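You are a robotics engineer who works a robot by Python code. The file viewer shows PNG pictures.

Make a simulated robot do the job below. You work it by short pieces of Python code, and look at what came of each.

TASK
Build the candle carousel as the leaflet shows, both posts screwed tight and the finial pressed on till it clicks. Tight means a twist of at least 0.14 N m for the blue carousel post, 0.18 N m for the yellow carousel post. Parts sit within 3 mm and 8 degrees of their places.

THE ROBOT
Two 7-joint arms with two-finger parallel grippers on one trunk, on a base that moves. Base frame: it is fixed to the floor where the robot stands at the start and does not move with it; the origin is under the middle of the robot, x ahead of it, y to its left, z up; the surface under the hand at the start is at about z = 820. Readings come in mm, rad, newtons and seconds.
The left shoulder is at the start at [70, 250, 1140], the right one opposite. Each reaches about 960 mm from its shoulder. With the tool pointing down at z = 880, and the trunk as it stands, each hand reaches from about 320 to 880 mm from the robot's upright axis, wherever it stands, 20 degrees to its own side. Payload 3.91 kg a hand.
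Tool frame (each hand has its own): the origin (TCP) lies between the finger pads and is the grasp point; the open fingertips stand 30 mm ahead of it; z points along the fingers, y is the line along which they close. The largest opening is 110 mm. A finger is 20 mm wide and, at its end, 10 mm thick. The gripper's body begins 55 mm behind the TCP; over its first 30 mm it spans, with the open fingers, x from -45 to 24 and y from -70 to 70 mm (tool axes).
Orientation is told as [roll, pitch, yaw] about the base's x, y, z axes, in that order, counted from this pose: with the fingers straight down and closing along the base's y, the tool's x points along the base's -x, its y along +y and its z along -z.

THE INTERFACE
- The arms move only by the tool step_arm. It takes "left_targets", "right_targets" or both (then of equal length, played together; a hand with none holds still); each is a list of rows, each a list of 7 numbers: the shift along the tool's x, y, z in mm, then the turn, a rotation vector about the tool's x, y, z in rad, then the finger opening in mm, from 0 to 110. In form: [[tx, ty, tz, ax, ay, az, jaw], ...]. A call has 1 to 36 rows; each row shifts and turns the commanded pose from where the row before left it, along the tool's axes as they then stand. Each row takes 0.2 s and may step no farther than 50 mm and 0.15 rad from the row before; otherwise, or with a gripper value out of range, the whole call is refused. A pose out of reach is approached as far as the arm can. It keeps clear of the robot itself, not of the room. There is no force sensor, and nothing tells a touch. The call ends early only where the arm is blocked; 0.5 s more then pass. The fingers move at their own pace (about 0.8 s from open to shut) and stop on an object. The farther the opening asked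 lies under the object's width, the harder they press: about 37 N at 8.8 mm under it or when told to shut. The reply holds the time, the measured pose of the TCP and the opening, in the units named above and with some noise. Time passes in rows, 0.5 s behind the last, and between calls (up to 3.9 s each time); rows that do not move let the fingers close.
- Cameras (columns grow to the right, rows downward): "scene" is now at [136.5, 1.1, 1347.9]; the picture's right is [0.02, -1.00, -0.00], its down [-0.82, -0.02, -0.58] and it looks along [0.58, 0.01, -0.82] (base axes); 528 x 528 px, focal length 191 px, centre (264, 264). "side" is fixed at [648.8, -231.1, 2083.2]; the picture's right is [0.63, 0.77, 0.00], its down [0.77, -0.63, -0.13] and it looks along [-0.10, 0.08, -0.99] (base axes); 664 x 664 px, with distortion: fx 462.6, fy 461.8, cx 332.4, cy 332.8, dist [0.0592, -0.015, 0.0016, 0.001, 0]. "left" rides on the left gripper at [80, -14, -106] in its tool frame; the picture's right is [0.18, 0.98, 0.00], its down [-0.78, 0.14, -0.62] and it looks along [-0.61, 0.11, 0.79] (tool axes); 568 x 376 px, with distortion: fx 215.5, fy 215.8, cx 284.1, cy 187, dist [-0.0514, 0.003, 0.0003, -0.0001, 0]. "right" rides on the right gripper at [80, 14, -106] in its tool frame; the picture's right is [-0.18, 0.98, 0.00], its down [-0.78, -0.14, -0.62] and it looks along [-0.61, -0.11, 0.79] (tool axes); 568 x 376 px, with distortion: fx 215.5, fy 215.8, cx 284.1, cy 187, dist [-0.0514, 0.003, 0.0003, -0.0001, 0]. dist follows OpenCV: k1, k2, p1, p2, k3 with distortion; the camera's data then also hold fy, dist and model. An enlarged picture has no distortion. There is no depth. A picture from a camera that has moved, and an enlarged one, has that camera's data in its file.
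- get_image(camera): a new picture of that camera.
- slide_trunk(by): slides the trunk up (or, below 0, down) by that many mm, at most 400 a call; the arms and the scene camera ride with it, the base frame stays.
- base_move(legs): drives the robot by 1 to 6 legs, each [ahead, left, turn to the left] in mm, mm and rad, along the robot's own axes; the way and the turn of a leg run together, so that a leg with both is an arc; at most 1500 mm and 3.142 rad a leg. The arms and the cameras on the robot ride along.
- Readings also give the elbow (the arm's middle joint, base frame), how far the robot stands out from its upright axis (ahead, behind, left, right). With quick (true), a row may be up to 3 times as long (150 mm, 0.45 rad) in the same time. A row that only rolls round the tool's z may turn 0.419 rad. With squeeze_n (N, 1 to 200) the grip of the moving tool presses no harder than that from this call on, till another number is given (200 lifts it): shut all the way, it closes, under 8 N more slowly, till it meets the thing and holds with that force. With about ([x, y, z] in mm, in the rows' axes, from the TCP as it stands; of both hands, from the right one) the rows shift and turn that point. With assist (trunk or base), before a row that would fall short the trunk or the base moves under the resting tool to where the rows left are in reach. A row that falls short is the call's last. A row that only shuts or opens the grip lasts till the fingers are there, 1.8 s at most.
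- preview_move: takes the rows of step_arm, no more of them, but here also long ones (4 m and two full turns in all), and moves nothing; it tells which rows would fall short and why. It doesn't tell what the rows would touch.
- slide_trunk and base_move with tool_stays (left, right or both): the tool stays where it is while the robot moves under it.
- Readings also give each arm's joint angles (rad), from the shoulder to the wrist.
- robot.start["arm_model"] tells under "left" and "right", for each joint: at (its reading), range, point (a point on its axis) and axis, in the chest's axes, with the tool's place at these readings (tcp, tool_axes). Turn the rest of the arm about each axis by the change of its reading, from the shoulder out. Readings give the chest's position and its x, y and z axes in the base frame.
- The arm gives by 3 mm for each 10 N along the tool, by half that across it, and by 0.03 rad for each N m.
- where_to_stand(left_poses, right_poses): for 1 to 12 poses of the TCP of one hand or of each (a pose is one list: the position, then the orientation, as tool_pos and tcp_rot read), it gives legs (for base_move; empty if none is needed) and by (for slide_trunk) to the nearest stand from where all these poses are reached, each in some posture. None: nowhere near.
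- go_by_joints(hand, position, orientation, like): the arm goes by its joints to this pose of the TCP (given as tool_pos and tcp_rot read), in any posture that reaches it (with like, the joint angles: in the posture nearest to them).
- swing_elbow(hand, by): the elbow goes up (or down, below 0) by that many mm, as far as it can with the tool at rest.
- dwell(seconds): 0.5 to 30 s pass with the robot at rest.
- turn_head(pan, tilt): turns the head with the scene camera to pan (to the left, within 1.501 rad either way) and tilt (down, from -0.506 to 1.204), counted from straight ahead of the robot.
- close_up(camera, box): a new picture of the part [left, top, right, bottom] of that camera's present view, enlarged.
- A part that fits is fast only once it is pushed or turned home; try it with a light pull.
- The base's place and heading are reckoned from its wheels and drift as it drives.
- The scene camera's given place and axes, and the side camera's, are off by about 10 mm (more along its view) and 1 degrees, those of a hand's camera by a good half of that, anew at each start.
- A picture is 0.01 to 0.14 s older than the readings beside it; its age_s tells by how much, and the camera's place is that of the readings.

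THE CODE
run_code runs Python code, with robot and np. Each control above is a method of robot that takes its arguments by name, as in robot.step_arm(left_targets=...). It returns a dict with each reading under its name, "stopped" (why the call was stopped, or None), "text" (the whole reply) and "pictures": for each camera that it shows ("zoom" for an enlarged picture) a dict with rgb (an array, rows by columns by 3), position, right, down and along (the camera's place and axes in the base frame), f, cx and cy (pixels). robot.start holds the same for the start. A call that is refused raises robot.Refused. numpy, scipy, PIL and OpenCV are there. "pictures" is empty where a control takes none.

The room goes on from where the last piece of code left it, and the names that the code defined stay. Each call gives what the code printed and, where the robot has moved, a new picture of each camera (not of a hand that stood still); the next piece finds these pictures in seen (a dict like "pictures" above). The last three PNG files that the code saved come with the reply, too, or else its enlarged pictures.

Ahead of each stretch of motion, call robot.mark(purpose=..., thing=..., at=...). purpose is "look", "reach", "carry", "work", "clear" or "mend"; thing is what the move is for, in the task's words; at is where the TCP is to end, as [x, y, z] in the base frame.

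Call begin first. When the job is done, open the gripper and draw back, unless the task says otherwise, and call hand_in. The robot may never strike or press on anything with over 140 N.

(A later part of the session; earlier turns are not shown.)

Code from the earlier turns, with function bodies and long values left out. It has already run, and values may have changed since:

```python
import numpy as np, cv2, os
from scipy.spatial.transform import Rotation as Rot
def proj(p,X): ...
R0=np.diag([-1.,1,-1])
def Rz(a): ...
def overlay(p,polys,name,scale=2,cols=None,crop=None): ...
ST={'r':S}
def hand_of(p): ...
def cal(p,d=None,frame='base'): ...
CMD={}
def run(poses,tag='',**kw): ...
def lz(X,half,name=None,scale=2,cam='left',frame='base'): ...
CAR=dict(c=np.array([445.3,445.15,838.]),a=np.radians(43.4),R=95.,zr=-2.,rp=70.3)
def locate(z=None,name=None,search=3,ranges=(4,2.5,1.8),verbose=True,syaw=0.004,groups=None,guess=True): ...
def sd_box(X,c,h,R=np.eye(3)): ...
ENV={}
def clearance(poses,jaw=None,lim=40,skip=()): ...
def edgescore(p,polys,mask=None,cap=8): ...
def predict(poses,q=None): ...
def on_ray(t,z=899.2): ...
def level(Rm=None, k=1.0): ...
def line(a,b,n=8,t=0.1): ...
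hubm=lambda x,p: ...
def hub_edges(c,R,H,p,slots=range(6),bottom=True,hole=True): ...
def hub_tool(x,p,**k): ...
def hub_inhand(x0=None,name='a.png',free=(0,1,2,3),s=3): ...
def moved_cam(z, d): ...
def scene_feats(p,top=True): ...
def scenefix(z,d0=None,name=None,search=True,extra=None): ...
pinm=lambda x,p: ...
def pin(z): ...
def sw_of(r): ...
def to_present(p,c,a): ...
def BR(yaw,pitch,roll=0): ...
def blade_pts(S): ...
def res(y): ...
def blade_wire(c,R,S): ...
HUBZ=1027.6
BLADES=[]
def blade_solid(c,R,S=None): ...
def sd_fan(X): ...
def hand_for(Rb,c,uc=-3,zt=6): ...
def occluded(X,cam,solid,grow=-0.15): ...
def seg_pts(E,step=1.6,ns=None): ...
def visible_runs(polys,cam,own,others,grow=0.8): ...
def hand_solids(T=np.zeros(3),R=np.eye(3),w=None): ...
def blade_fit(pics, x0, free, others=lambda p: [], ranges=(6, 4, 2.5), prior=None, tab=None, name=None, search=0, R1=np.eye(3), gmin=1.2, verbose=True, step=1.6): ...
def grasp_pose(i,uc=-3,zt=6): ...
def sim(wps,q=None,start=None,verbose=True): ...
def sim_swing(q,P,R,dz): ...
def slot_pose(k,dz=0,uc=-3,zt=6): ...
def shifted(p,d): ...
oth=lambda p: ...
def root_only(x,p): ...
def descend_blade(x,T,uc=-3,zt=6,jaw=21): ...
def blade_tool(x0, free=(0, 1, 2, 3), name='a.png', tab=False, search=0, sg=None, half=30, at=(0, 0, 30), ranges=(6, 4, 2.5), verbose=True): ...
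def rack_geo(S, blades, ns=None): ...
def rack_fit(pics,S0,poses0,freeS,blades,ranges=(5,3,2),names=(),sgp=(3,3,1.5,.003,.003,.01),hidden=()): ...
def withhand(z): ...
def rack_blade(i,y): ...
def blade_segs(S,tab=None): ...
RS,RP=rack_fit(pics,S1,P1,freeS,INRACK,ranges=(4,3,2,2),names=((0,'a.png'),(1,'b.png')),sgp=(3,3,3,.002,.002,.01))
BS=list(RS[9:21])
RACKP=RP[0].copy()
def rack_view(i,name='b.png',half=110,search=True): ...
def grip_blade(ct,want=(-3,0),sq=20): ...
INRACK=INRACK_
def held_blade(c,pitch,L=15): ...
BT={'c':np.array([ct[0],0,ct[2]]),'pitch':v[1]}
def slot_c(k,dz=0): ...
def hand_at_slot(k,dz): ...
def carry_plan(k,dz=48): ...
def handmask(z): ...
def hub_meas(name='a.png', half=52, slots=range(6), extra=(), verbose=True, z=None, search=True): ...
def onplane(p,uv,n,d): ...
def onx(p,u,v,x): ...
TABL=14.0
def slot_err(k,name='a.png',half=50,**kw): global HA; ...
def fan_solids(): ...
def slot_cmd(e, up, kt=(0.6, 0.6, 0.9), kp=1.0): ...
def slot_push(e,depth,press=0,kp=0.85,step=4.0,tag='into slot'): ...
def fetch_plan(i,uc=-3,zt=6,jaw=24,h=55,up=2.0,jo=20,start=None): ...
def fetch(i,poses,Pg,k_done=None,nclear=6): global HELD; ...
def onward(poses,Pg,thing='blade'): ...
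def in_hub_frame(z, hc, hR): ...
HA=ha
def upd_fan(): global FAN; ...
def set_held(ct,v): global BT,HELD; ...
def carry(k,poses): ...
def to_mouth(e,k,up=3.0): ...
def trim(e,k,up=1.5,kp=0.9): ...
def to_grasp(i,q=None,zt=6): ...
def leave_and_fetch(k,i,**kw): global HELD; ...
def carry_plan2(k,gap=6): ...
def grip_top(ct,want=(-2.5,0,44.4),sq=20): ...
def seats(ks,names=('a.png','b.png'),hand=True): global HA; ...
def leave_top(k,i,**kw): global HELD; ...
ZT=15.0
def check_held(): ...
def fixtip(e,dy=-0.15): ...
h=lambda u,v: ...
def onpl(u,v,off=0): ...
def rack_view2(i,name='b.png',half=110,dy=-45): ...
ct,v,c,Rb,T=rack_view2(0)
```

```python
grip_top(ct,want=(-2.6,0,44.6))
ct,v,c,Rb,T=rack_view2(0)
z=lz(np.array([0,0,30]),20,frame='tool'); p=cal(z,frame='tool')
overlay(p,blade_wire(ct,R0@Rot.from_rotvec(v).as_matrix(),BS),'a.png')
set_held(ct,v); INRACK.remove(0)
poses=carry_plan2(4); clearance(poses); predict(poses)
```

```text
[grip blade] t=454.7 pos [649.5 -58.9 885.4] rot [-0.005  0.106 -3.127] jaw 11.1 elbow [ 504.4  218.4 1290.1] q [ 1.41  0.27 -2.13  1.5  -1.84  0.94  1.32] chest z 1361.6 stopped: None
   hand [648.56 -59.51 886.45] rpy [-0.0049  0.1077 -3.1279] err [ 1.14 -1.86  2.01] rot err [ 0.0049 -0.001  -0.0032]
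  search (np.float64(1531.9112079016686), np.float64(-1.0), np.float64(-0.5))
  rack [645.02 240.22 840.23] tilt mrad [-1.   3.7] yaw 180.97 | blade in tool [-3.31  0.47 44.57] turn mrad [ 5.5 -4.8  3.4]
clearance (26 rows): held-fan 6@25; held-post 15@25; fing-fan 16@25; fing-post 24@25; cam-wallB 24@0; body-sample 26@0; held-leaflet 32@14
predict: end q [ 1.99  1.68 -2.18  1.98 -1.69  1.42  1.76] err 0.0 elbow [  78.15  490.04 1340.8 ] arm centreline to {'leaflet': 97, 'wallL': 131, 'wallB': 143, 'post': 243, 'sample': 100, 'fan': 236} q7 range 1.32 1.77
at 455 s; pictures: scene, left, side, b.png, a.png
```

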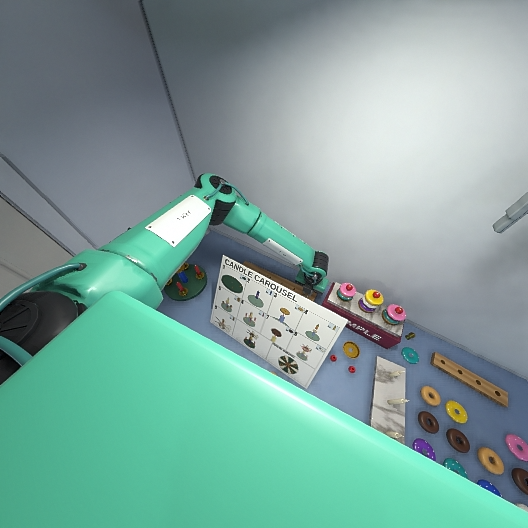

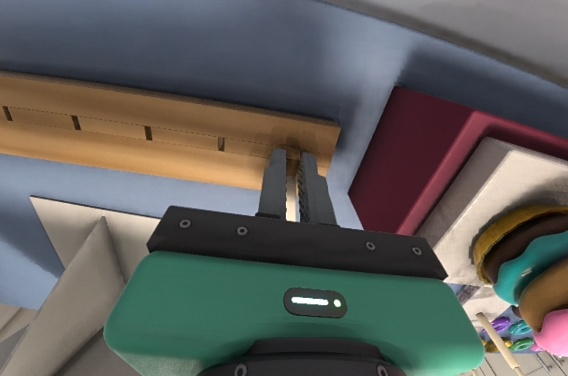

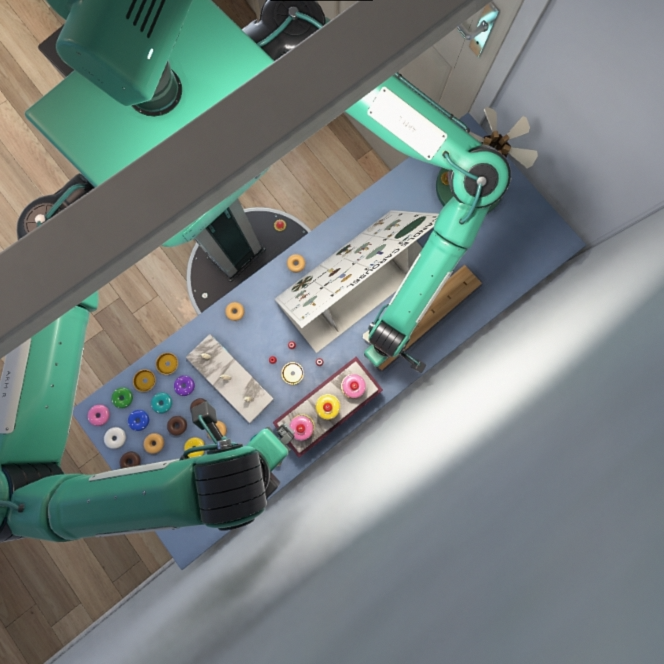

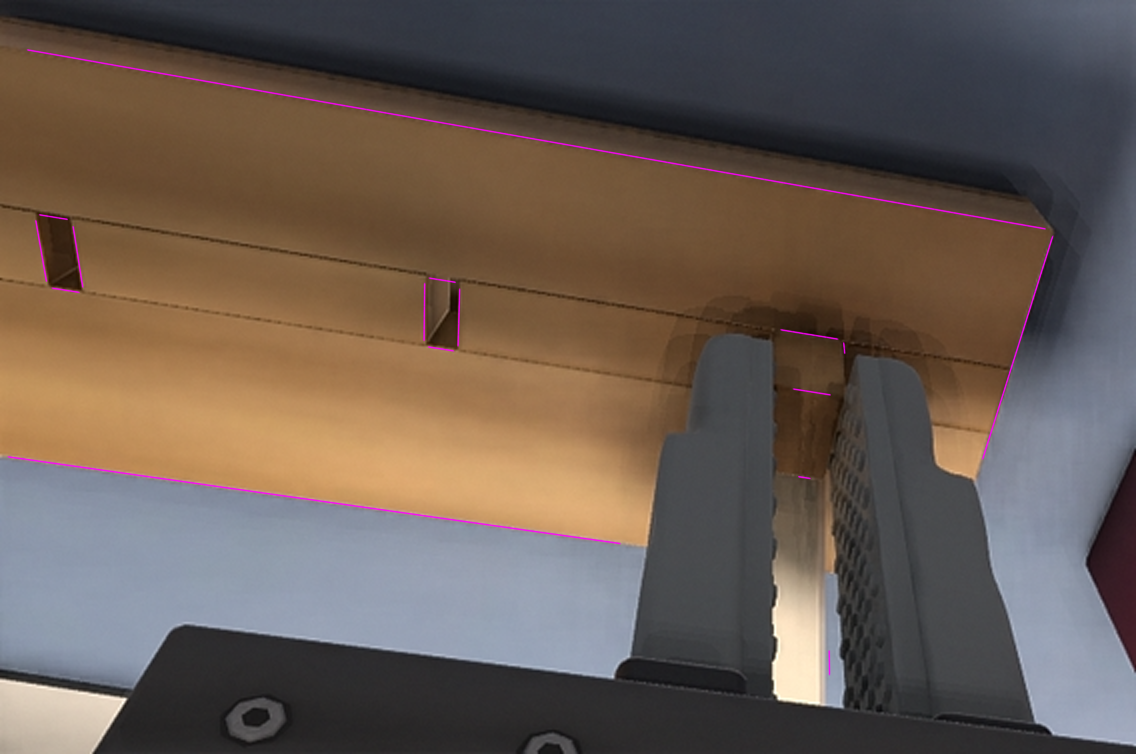

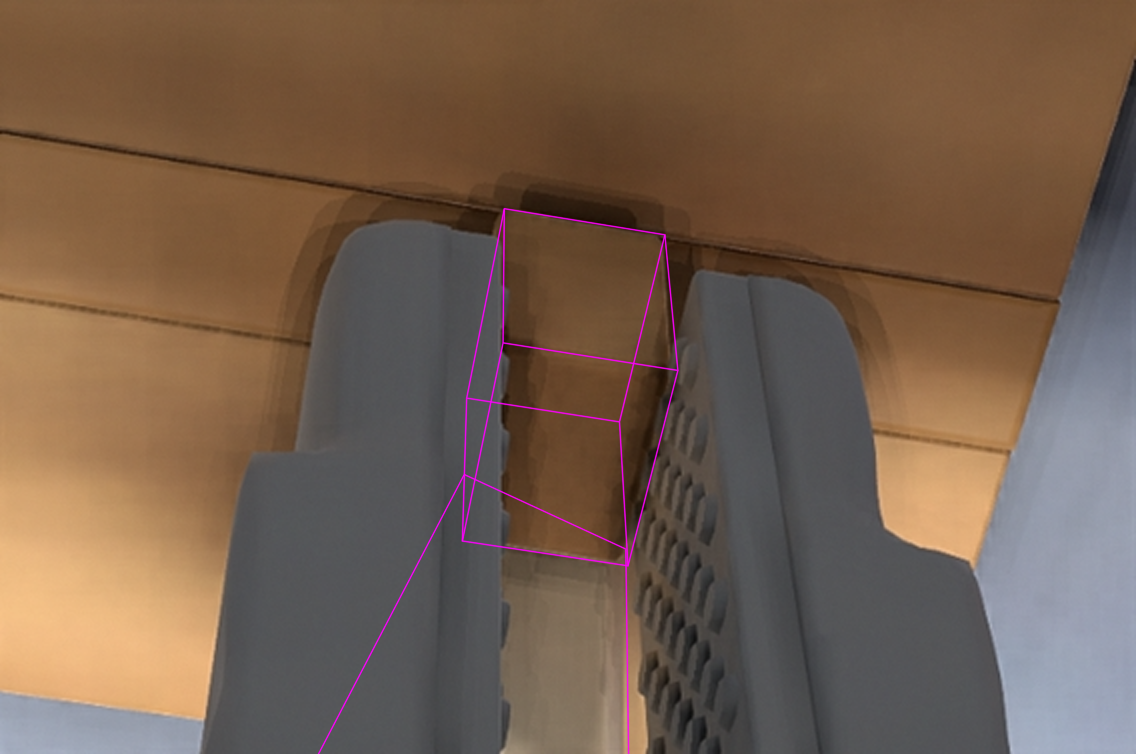

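```python
carry(4,poses)
e=slot_err(4); check_held()
```

```text
[carry] t=460.9 pos [ 439.1  424.4 1093. ] rot [ 0.     0.002 -1.615] jaw 11.1 elbow [  74.7  489.8 1334.6] q [ 1.92  1.68 -2.1   1.99 -1.68  1.42  1.77] chest z 1358.9 stopped: None
   hand [ 436.72  423.39 1093.67] rpy [-0.0018  0.0014 -1.6169] err [-1.49 -1.31  0.88] rot err [-0.0034  0.0019 -0.0031]
  true hand [ 438.41  426.79 1092.34]  minus cmd [ 0.2   2.1  -0.45] rot-cmd [-0.0053  0.0014 -0.0048] | fit z 839.36 tilt 0.0019 0.0005
fit [20.7076 -0.2215 64.8001  2.0935 -0.0017 -0.0014] median px 0.02 n 46/122
  hub in tool [20.71 -0.22 64.8 ] vs locate [1.28 0.17 0.07] HA 27.21
  tab tip from slot (out, side, up) [1.   0.25 6.19] turn mrad [-1.7 -3.4  0.9]
at 461 s; pictures: scene, left, side, a.png, b.png
```

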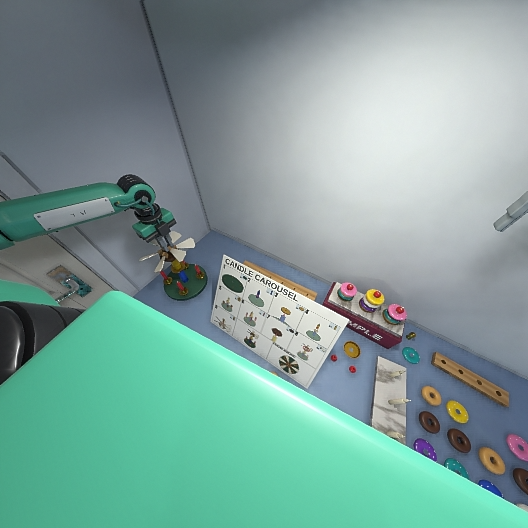

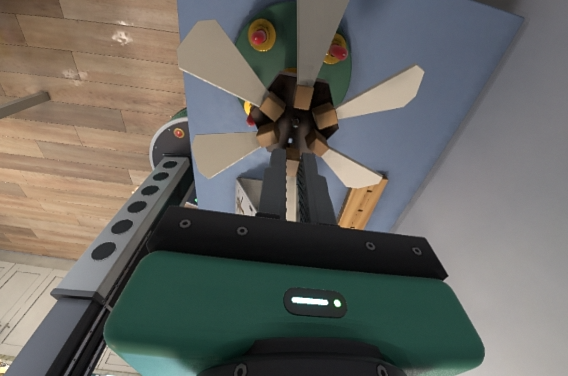

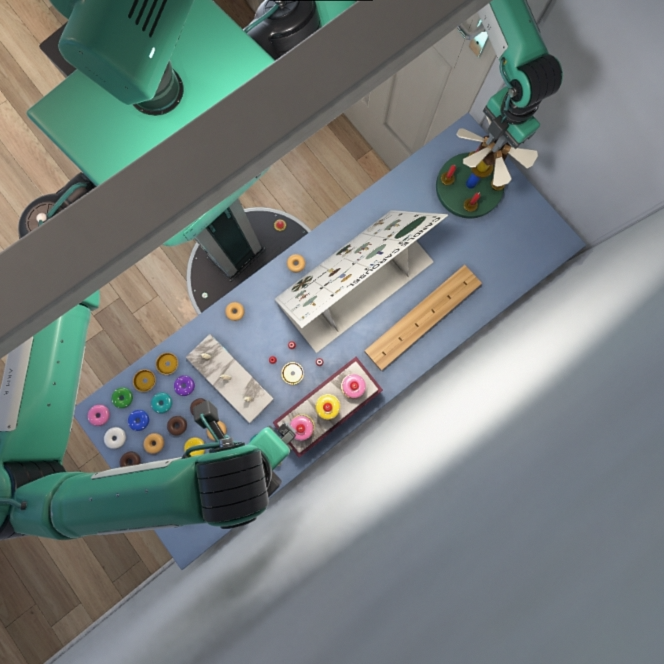

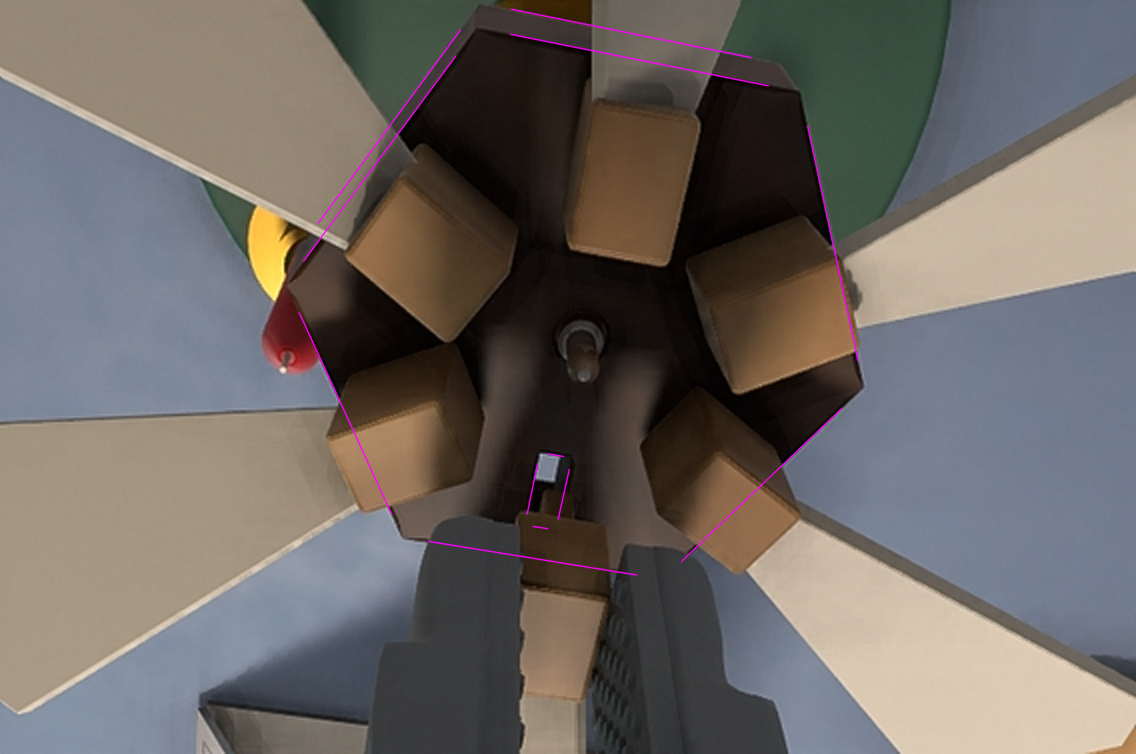

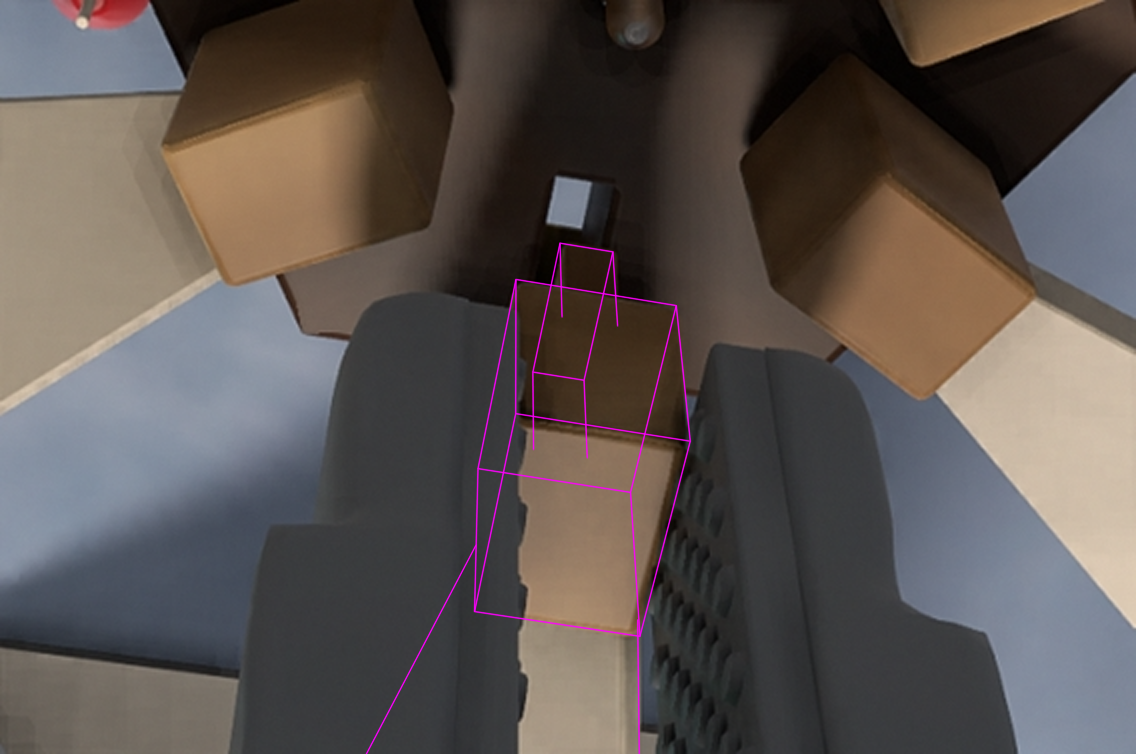

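```python
robot.mark(purpose='work',thing='blade',at=[float(a) for a in CMD['P']+[0,0,-14]])
e=fixtip(e); e['tip']=e['tip']+[-0.15,0,0]
slot_push(e,TABL-(20.6-(BT['c'][2]-30)),0,step=3.2,kp=0.9)
locate(); e=slot_err(4)
z=lz(BT['c']+[0,0,-5],20,'b.png',frame='tool')
zs2=lz(ST['Th']+[0,0,-45],45,'c.png',cam='scene')
```

```text
[into slot] t=462.3 pos [ 442.3  421.9 1084.5] rot [ 0.002  0.002 -1.616] jaw 11.4 elbow [  79.2  491.7 1342. ] q [ 1.9   1.67 -2.11  1.98 -1.69  1.39  1.77] chest z 1358.7 stopped: None
   hand [ 439.73  421.54 1084.76] rpy [ 0.0037  0.0012 -1.6178] err [ 1.59 -4.15  6.12] rot err [-0.0048 -0.003  -0.0036]
  true hand [ 439.58  424.97 1083.9 ]  minus cmd [ 1.44 -0.72  5.26] rot-cmd [-0.0066 -0.0033 -0.0037] | fit z 838.90 tilt 0.0018 0.0003
fit [21.5205 -1.7315 56.7248  2.0884  0.0105  0.0112] median px 0.41 n 45/122
  hub in tool [21.52 -1.73 56.72] vs locate [0.32 0.2  0.45] HA 26.96
  tab tip from slot (out, side, up) [ 1.81  1.9  -1.55] turn mrad [ 10.5 -16.    5.9]
at 462 s; pictures: scene, left, side, a.png, b.png, c.png
```

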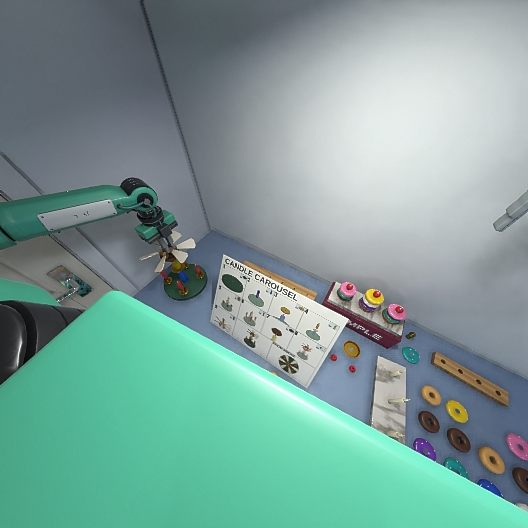

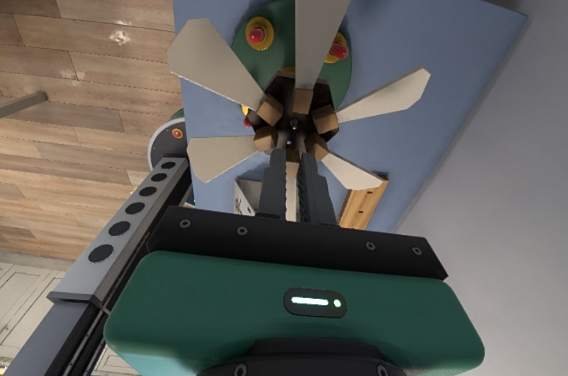

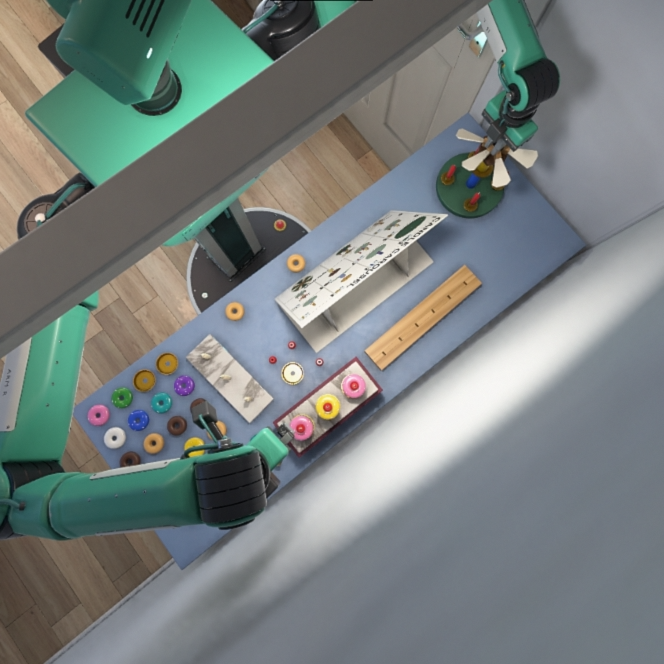

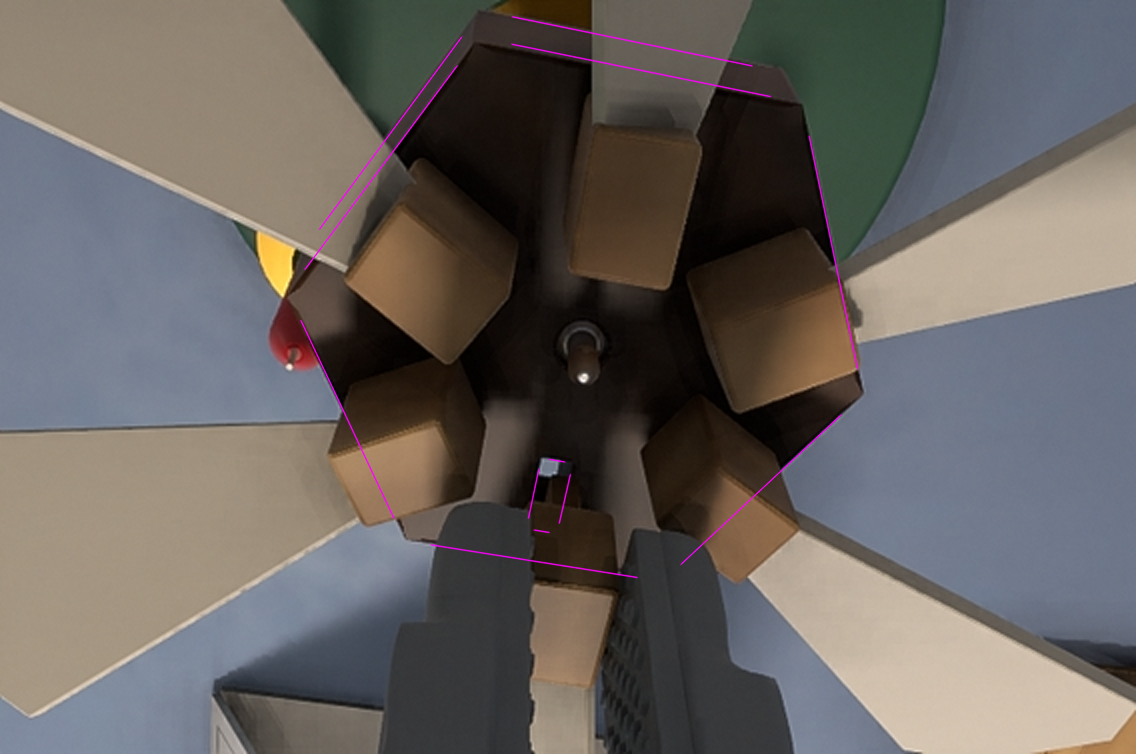

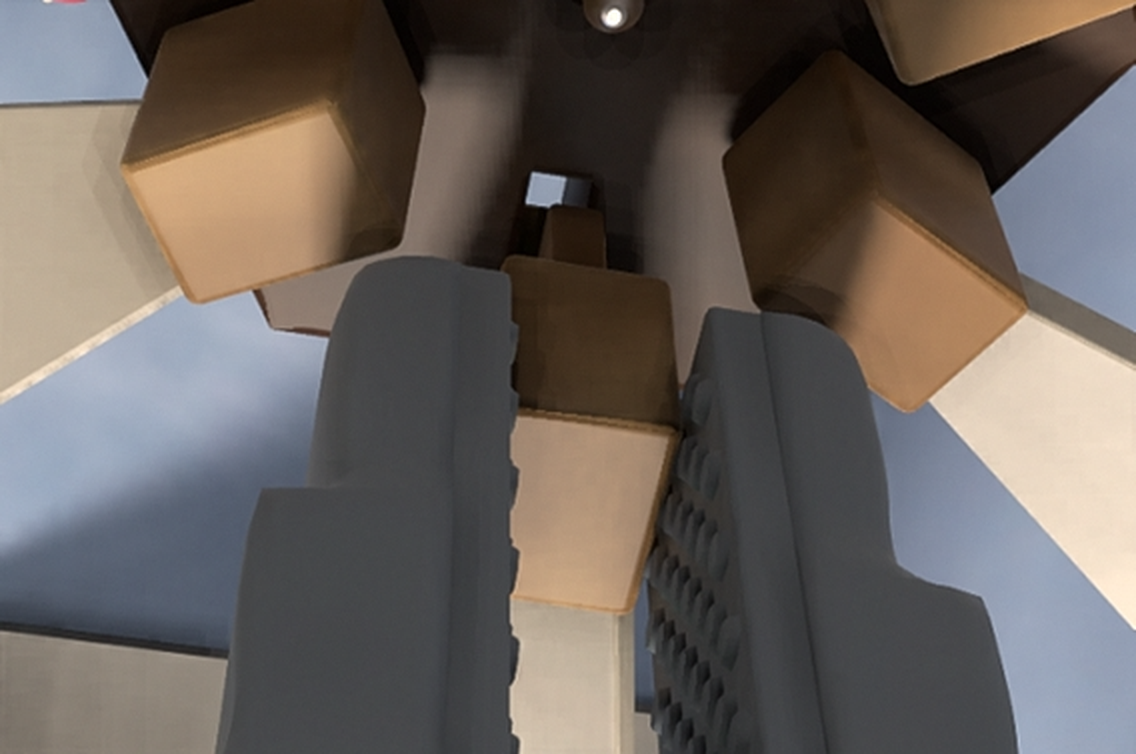

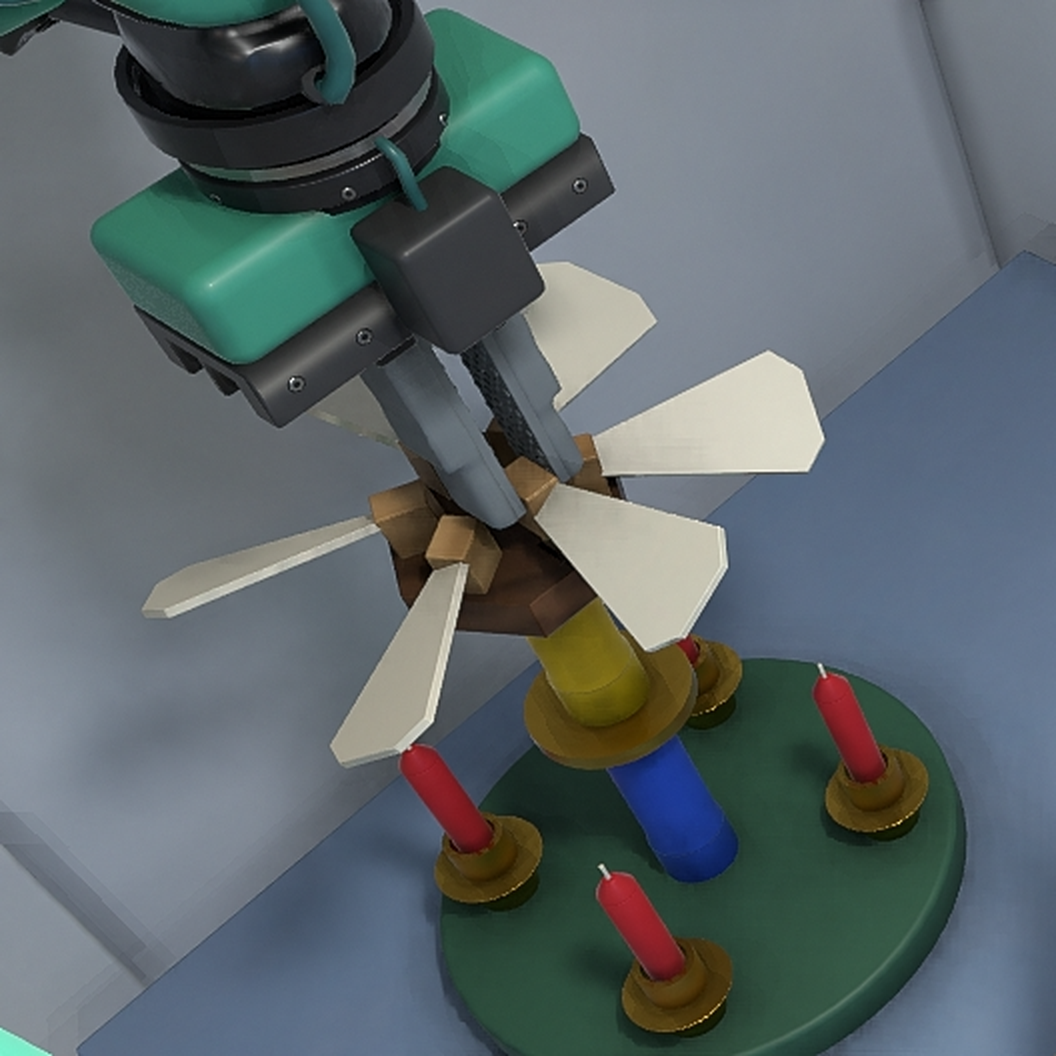

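```python
P=CMD['P']+[0,0,9.0]
robot.mark(purpose='mend',thing='blade',at=[float(a) for a in P])
run([(P+[0,0,-5],CMD['R'],0),(P+[0,0,-1.5],CMD['R'],0),(P,CMD['R'],0)],'relieve')
locate(); e=slot_err(4); check_held()
zs2=lz(ST['Th']+[0,0,-45],45,'c.png',cam='scene')
```

```text
[relieve] t=463.4 pos [ 439.7  424.1 1088. ] rot [ 0.001  0.002 -1.616] jaw 11.1 elbow [  77.2  489.3 1340.1] q [ 1.9   1.67 -2.1   1.99 -1.68  1.41  1.77] chest z 1357.6 stopped: None
   hand [ 438.51  423.37 1088.76] rpy [-0.0014  0.004  -1.6164] err [ 0.37 -2.31  1.13] rot err [-0.0018  0.002  -0.0021]
  true hand [ 439.74  426.37 1086.77]  minus cmd [ 1.6   0.68 -0.86] rot-cmd [-0.0036  0.0014 -0.0035] | fit z 840.03 tilt 0.0018 0.0006
fit [20.4669 -1.6214 59.4233  2.0923 -0.0021 -0.0036] median px 0.06 n 44/122
  hub in tool [20.47 -1.62 59.42] vs locate [0.84 0.12 0.21] HA 27.19
  tab tip from slot (out, side, up) [0.75 1.67 0.76] turn mrad [-2.1 -1.2  2.1]
at 463 s; pictures: scene, side, a.png, b.png, c.png
```

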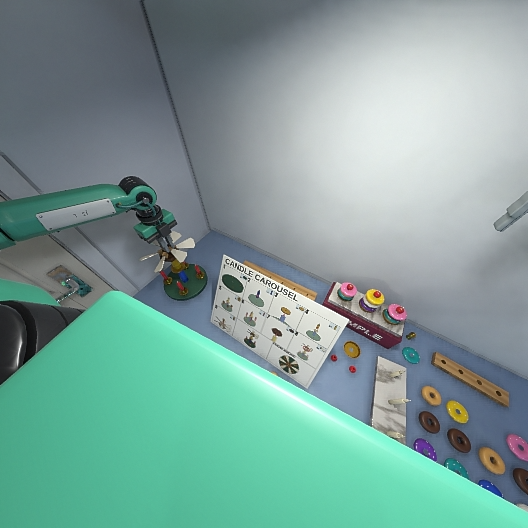

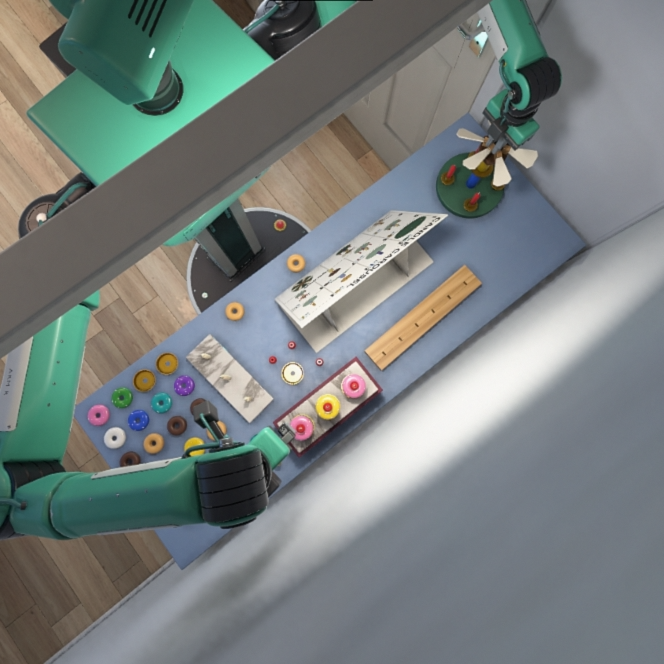

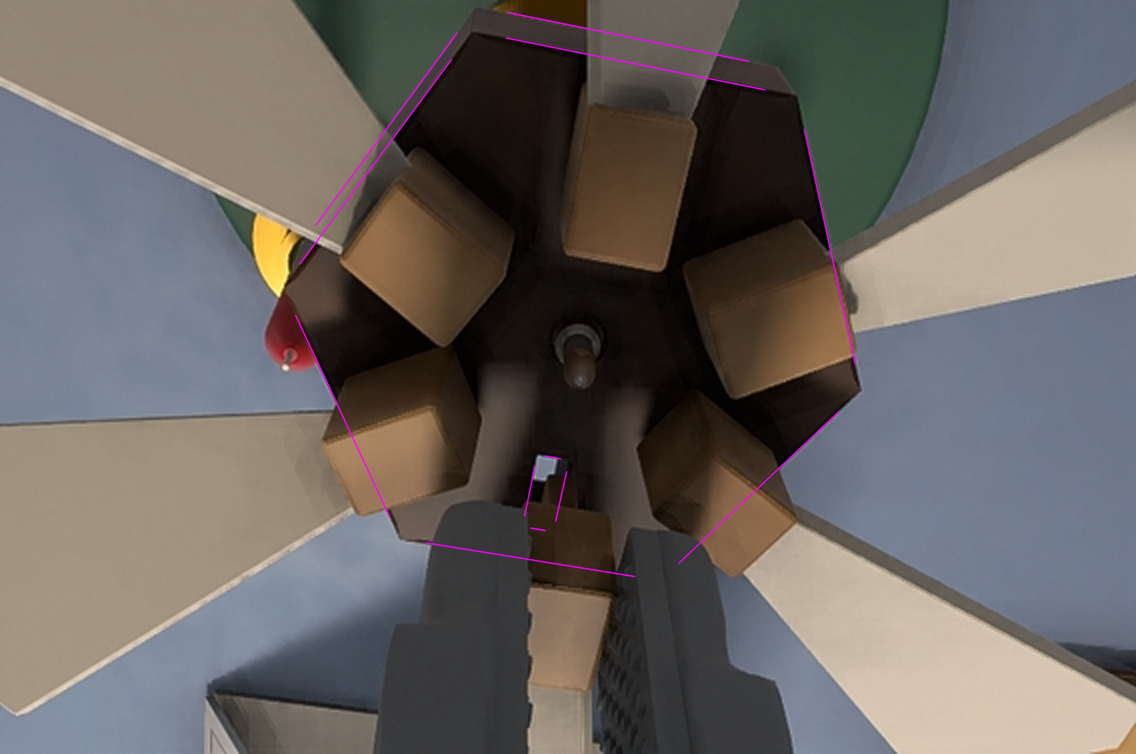

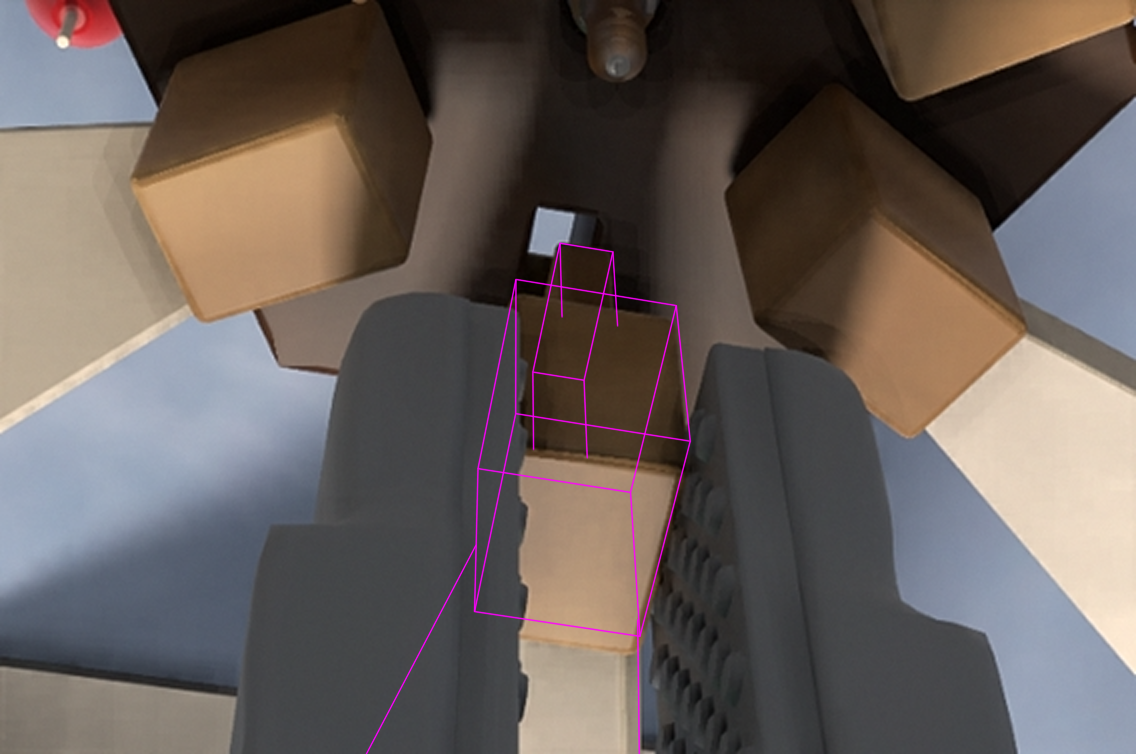

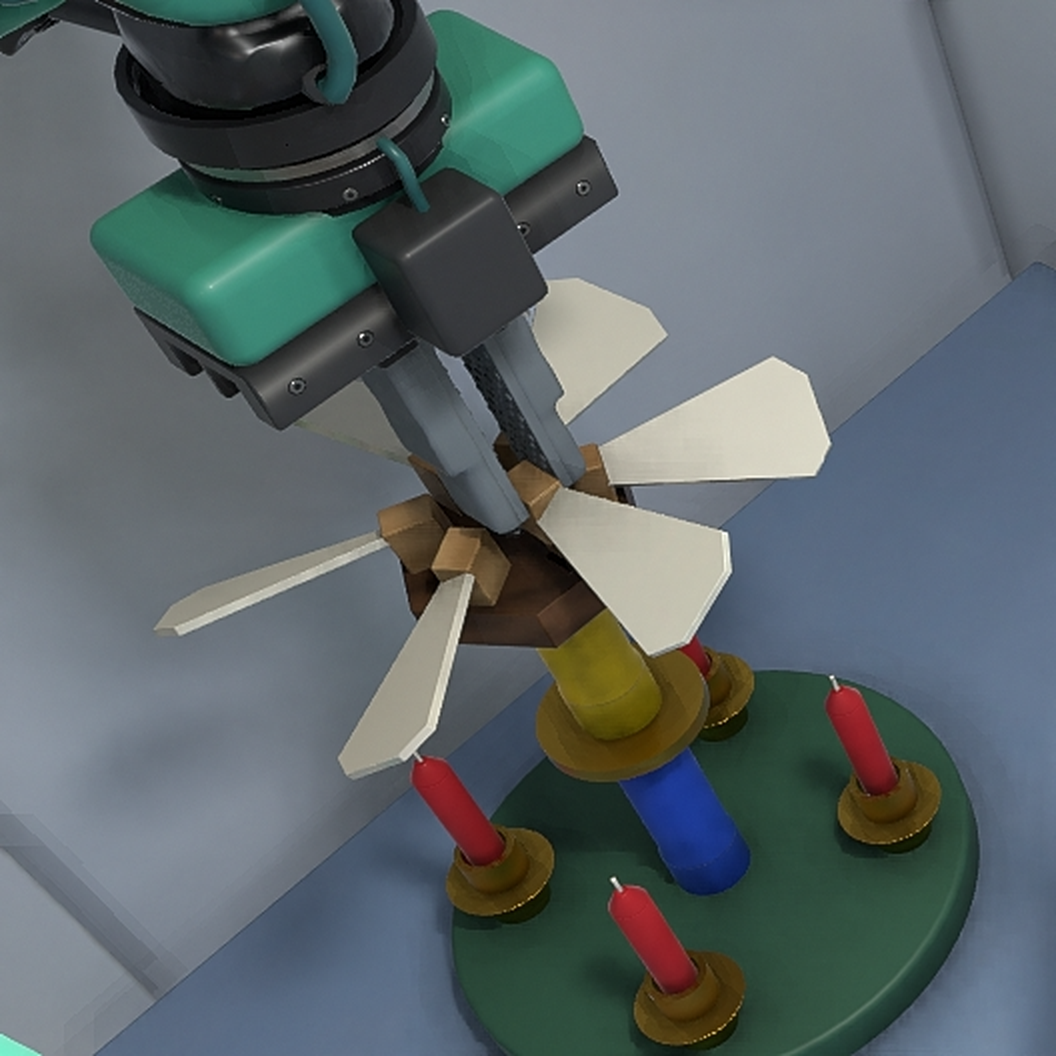

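```python
def held_fit(k,names=('a.png','b.png','c.png'),x0=None,side=True):
    global HA
    z=lz(BT['c']+[-3,0,-5],26,frame='tool')
    hc,hR,ha=hub_meas(None,slots=[k],extra=fan_solids(),verbose=False); HA=ha
    p1=in_hub_frame(z,hc,hR); occ=p1['occ']; Rm=Rz(HA)@hR.T; Th=np.r_[CAR['c'][:2],HUBZ]-Rm@hc
    fan=[s for j in BLADES for s in blade_solid(slot_c(j,.4),BR(HA+j*np.pi/3,0.065))]
    q2,d2=scenefix(lz(np.r_[CAR['c'][:2],1000],60,cam='scene')); q2['occ']=occ+fan
    R1=Rm@R0; x0=np.r_[Th+Rm@BT['c'],0,BT['pitch'],0,BS,5.5,2,11.5] if x0 is None else np.r_[Th+Rm@x0[:3],0,x0[3],0,BS,5.5,2,11.5]
    pr=lambda x:[0.5*(Rm.T@(x[:3]-Th))[1]/0.15,0.5*x[3]/0.004,0.5*x[5]/0.004]
    x=blade_fit([p1,q2],x0,range(6),others=lambda p:p['occ'],tab=True,R1=R1,verbose=False,ranges=(9,6,4,2.5),prior=pr,step=1.2)
    ct=Rm.T@(x[:3]-Th); print('blade in tool',ct,'yaw/pitch/roll deg',np.degrees(x[3:6]))
    E,sol=blade_segs(BS,(5.5,2,11.5)); W=[x[:3]+np.array(a)@(R1@BR(*x[3:6])).T for a in E]
    overlay(p1,W,names[0]); overlay(q2,W,names[1]); return ct,x[4]
ct,pit=held_fit(4,x0=np.array([-3.8,0,43.8,0.07]))
```

```text
fit [-3.0671  5.135  -8.8209  0.0041 -0.0002 -0.0017] median px 0.21 n 279/305
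blade in tool [-3.01 -0.54 42.74] yaw/pitch/roll deg [-0.57  4.57  0.03]
at 463 s; pictures: a.png, b.png
```

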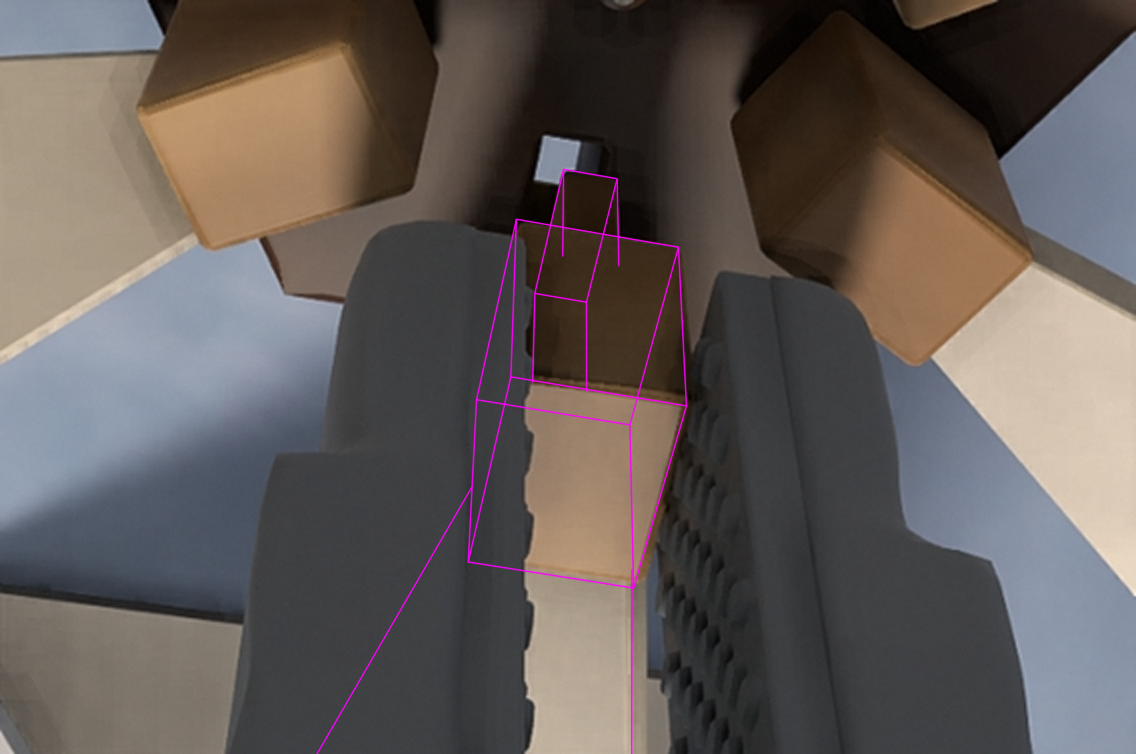

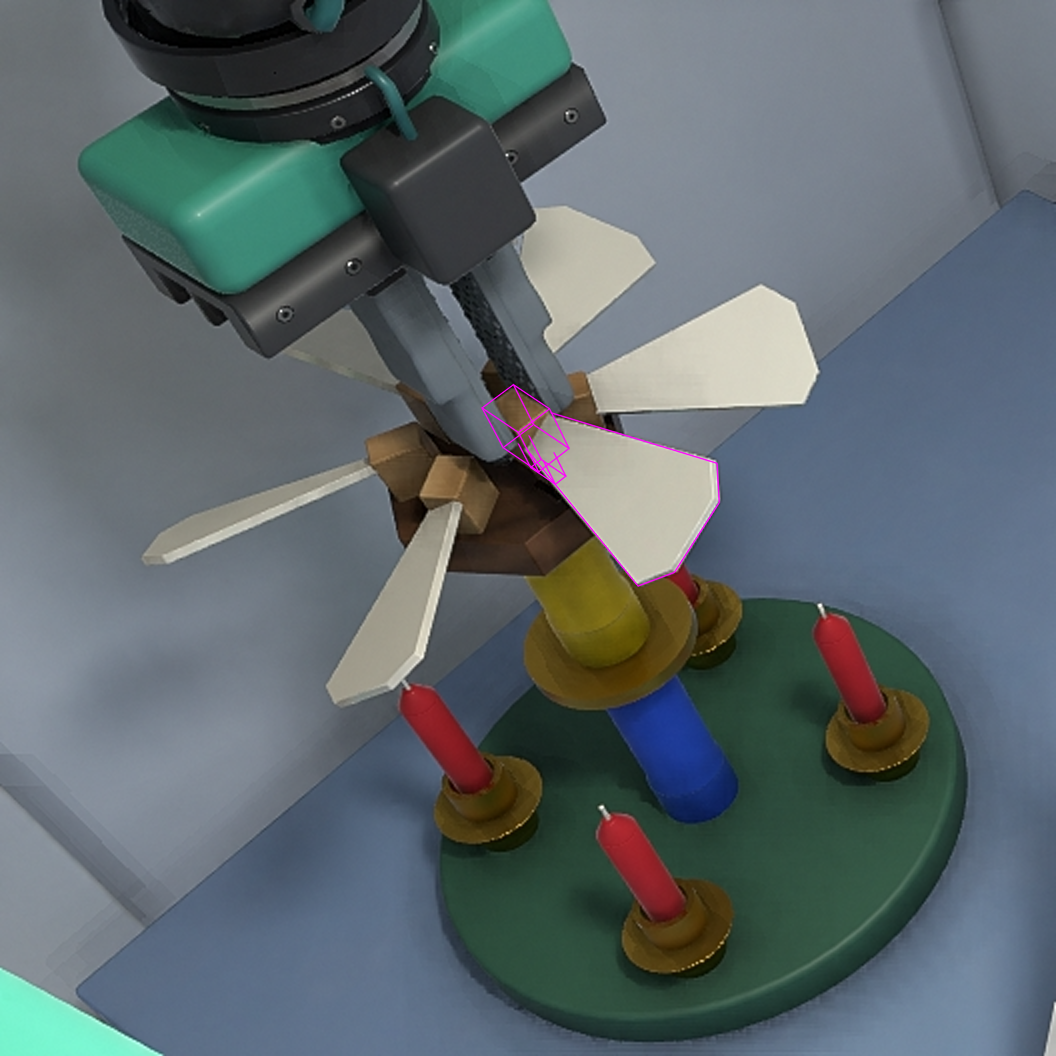

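```python
BT={'c':np.array([-3.0,-0.3,42.75]),'pitch':0.080}; HELD=held_blade(BT['c'],BT['pitch'])
e=slot_err(4,None)
def flat(e): e=dict(e); e['v']=e['v']*[1,0,1]; return e
P,R=slot_cmd(flat(e),1.2,kp=0.9,kt=(.3,0,.8)); print(P-CMD['P'])
run([(P+[0,0,.5*(CMD['P'][2]-P[2])],R,0),(P,R,0)],'mouth'); locate(); e=slot_err(4); check_held()
```

```text
fit [20.478  -1.6268 59.4024  2.0926 -0.002  -0.0034] median px 0.02 n 46/122
  hub in tool [20.48 -1.63 59.4 ] vs locate [0.85 0.12 0.19] HA 27.21
  tab tip from slot (out, side, up) [-0.73  1.37  2.62] turn mrad [-2.  83.4  1.7]
[-1.29 -0.6  -1.42]
[mouth] t=464.0 pos [ 438.6  424.2 1086.5] rot [ 0.001  0.004 -1.616] jaw 11.1 elbow [  78.5  489.7 1340.4] q [ 1.9   1.68 -2.1   1.99 -1.69  1.41  1.77] chest z 1357.6 stopped: None
   hand [ 437.82  423.68 1086.21] rpy [-0.0007  0.0023 -1.6171] err [ 0.98 -1.41  0.  ] rot err [-0.0035  0.0019 -0.0015]
  true hand [ 438.34  426.48 1086.38]  minus cmd [1.5  1.4  0.17] rot-cmd [-0.0039  0.0018 -0.0028] | fit z 837.84 tilt 0.0004 0.0002
fit [20.5005 -0.2202 58.8835  2.093  -0.0013 -0.003 ] median px 0.03 n 42/122
  hub in tool [20.5  -0.22 58.88] vs locate [0.91 0.16 0.07] HA 27.19
  tab tip from slot (out, side, up) [-0.71 -0.05  2.11] turn mrad [-1.4 83.   1.4]
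at 464 s; pictures: scene, side, a.png, b.png
```

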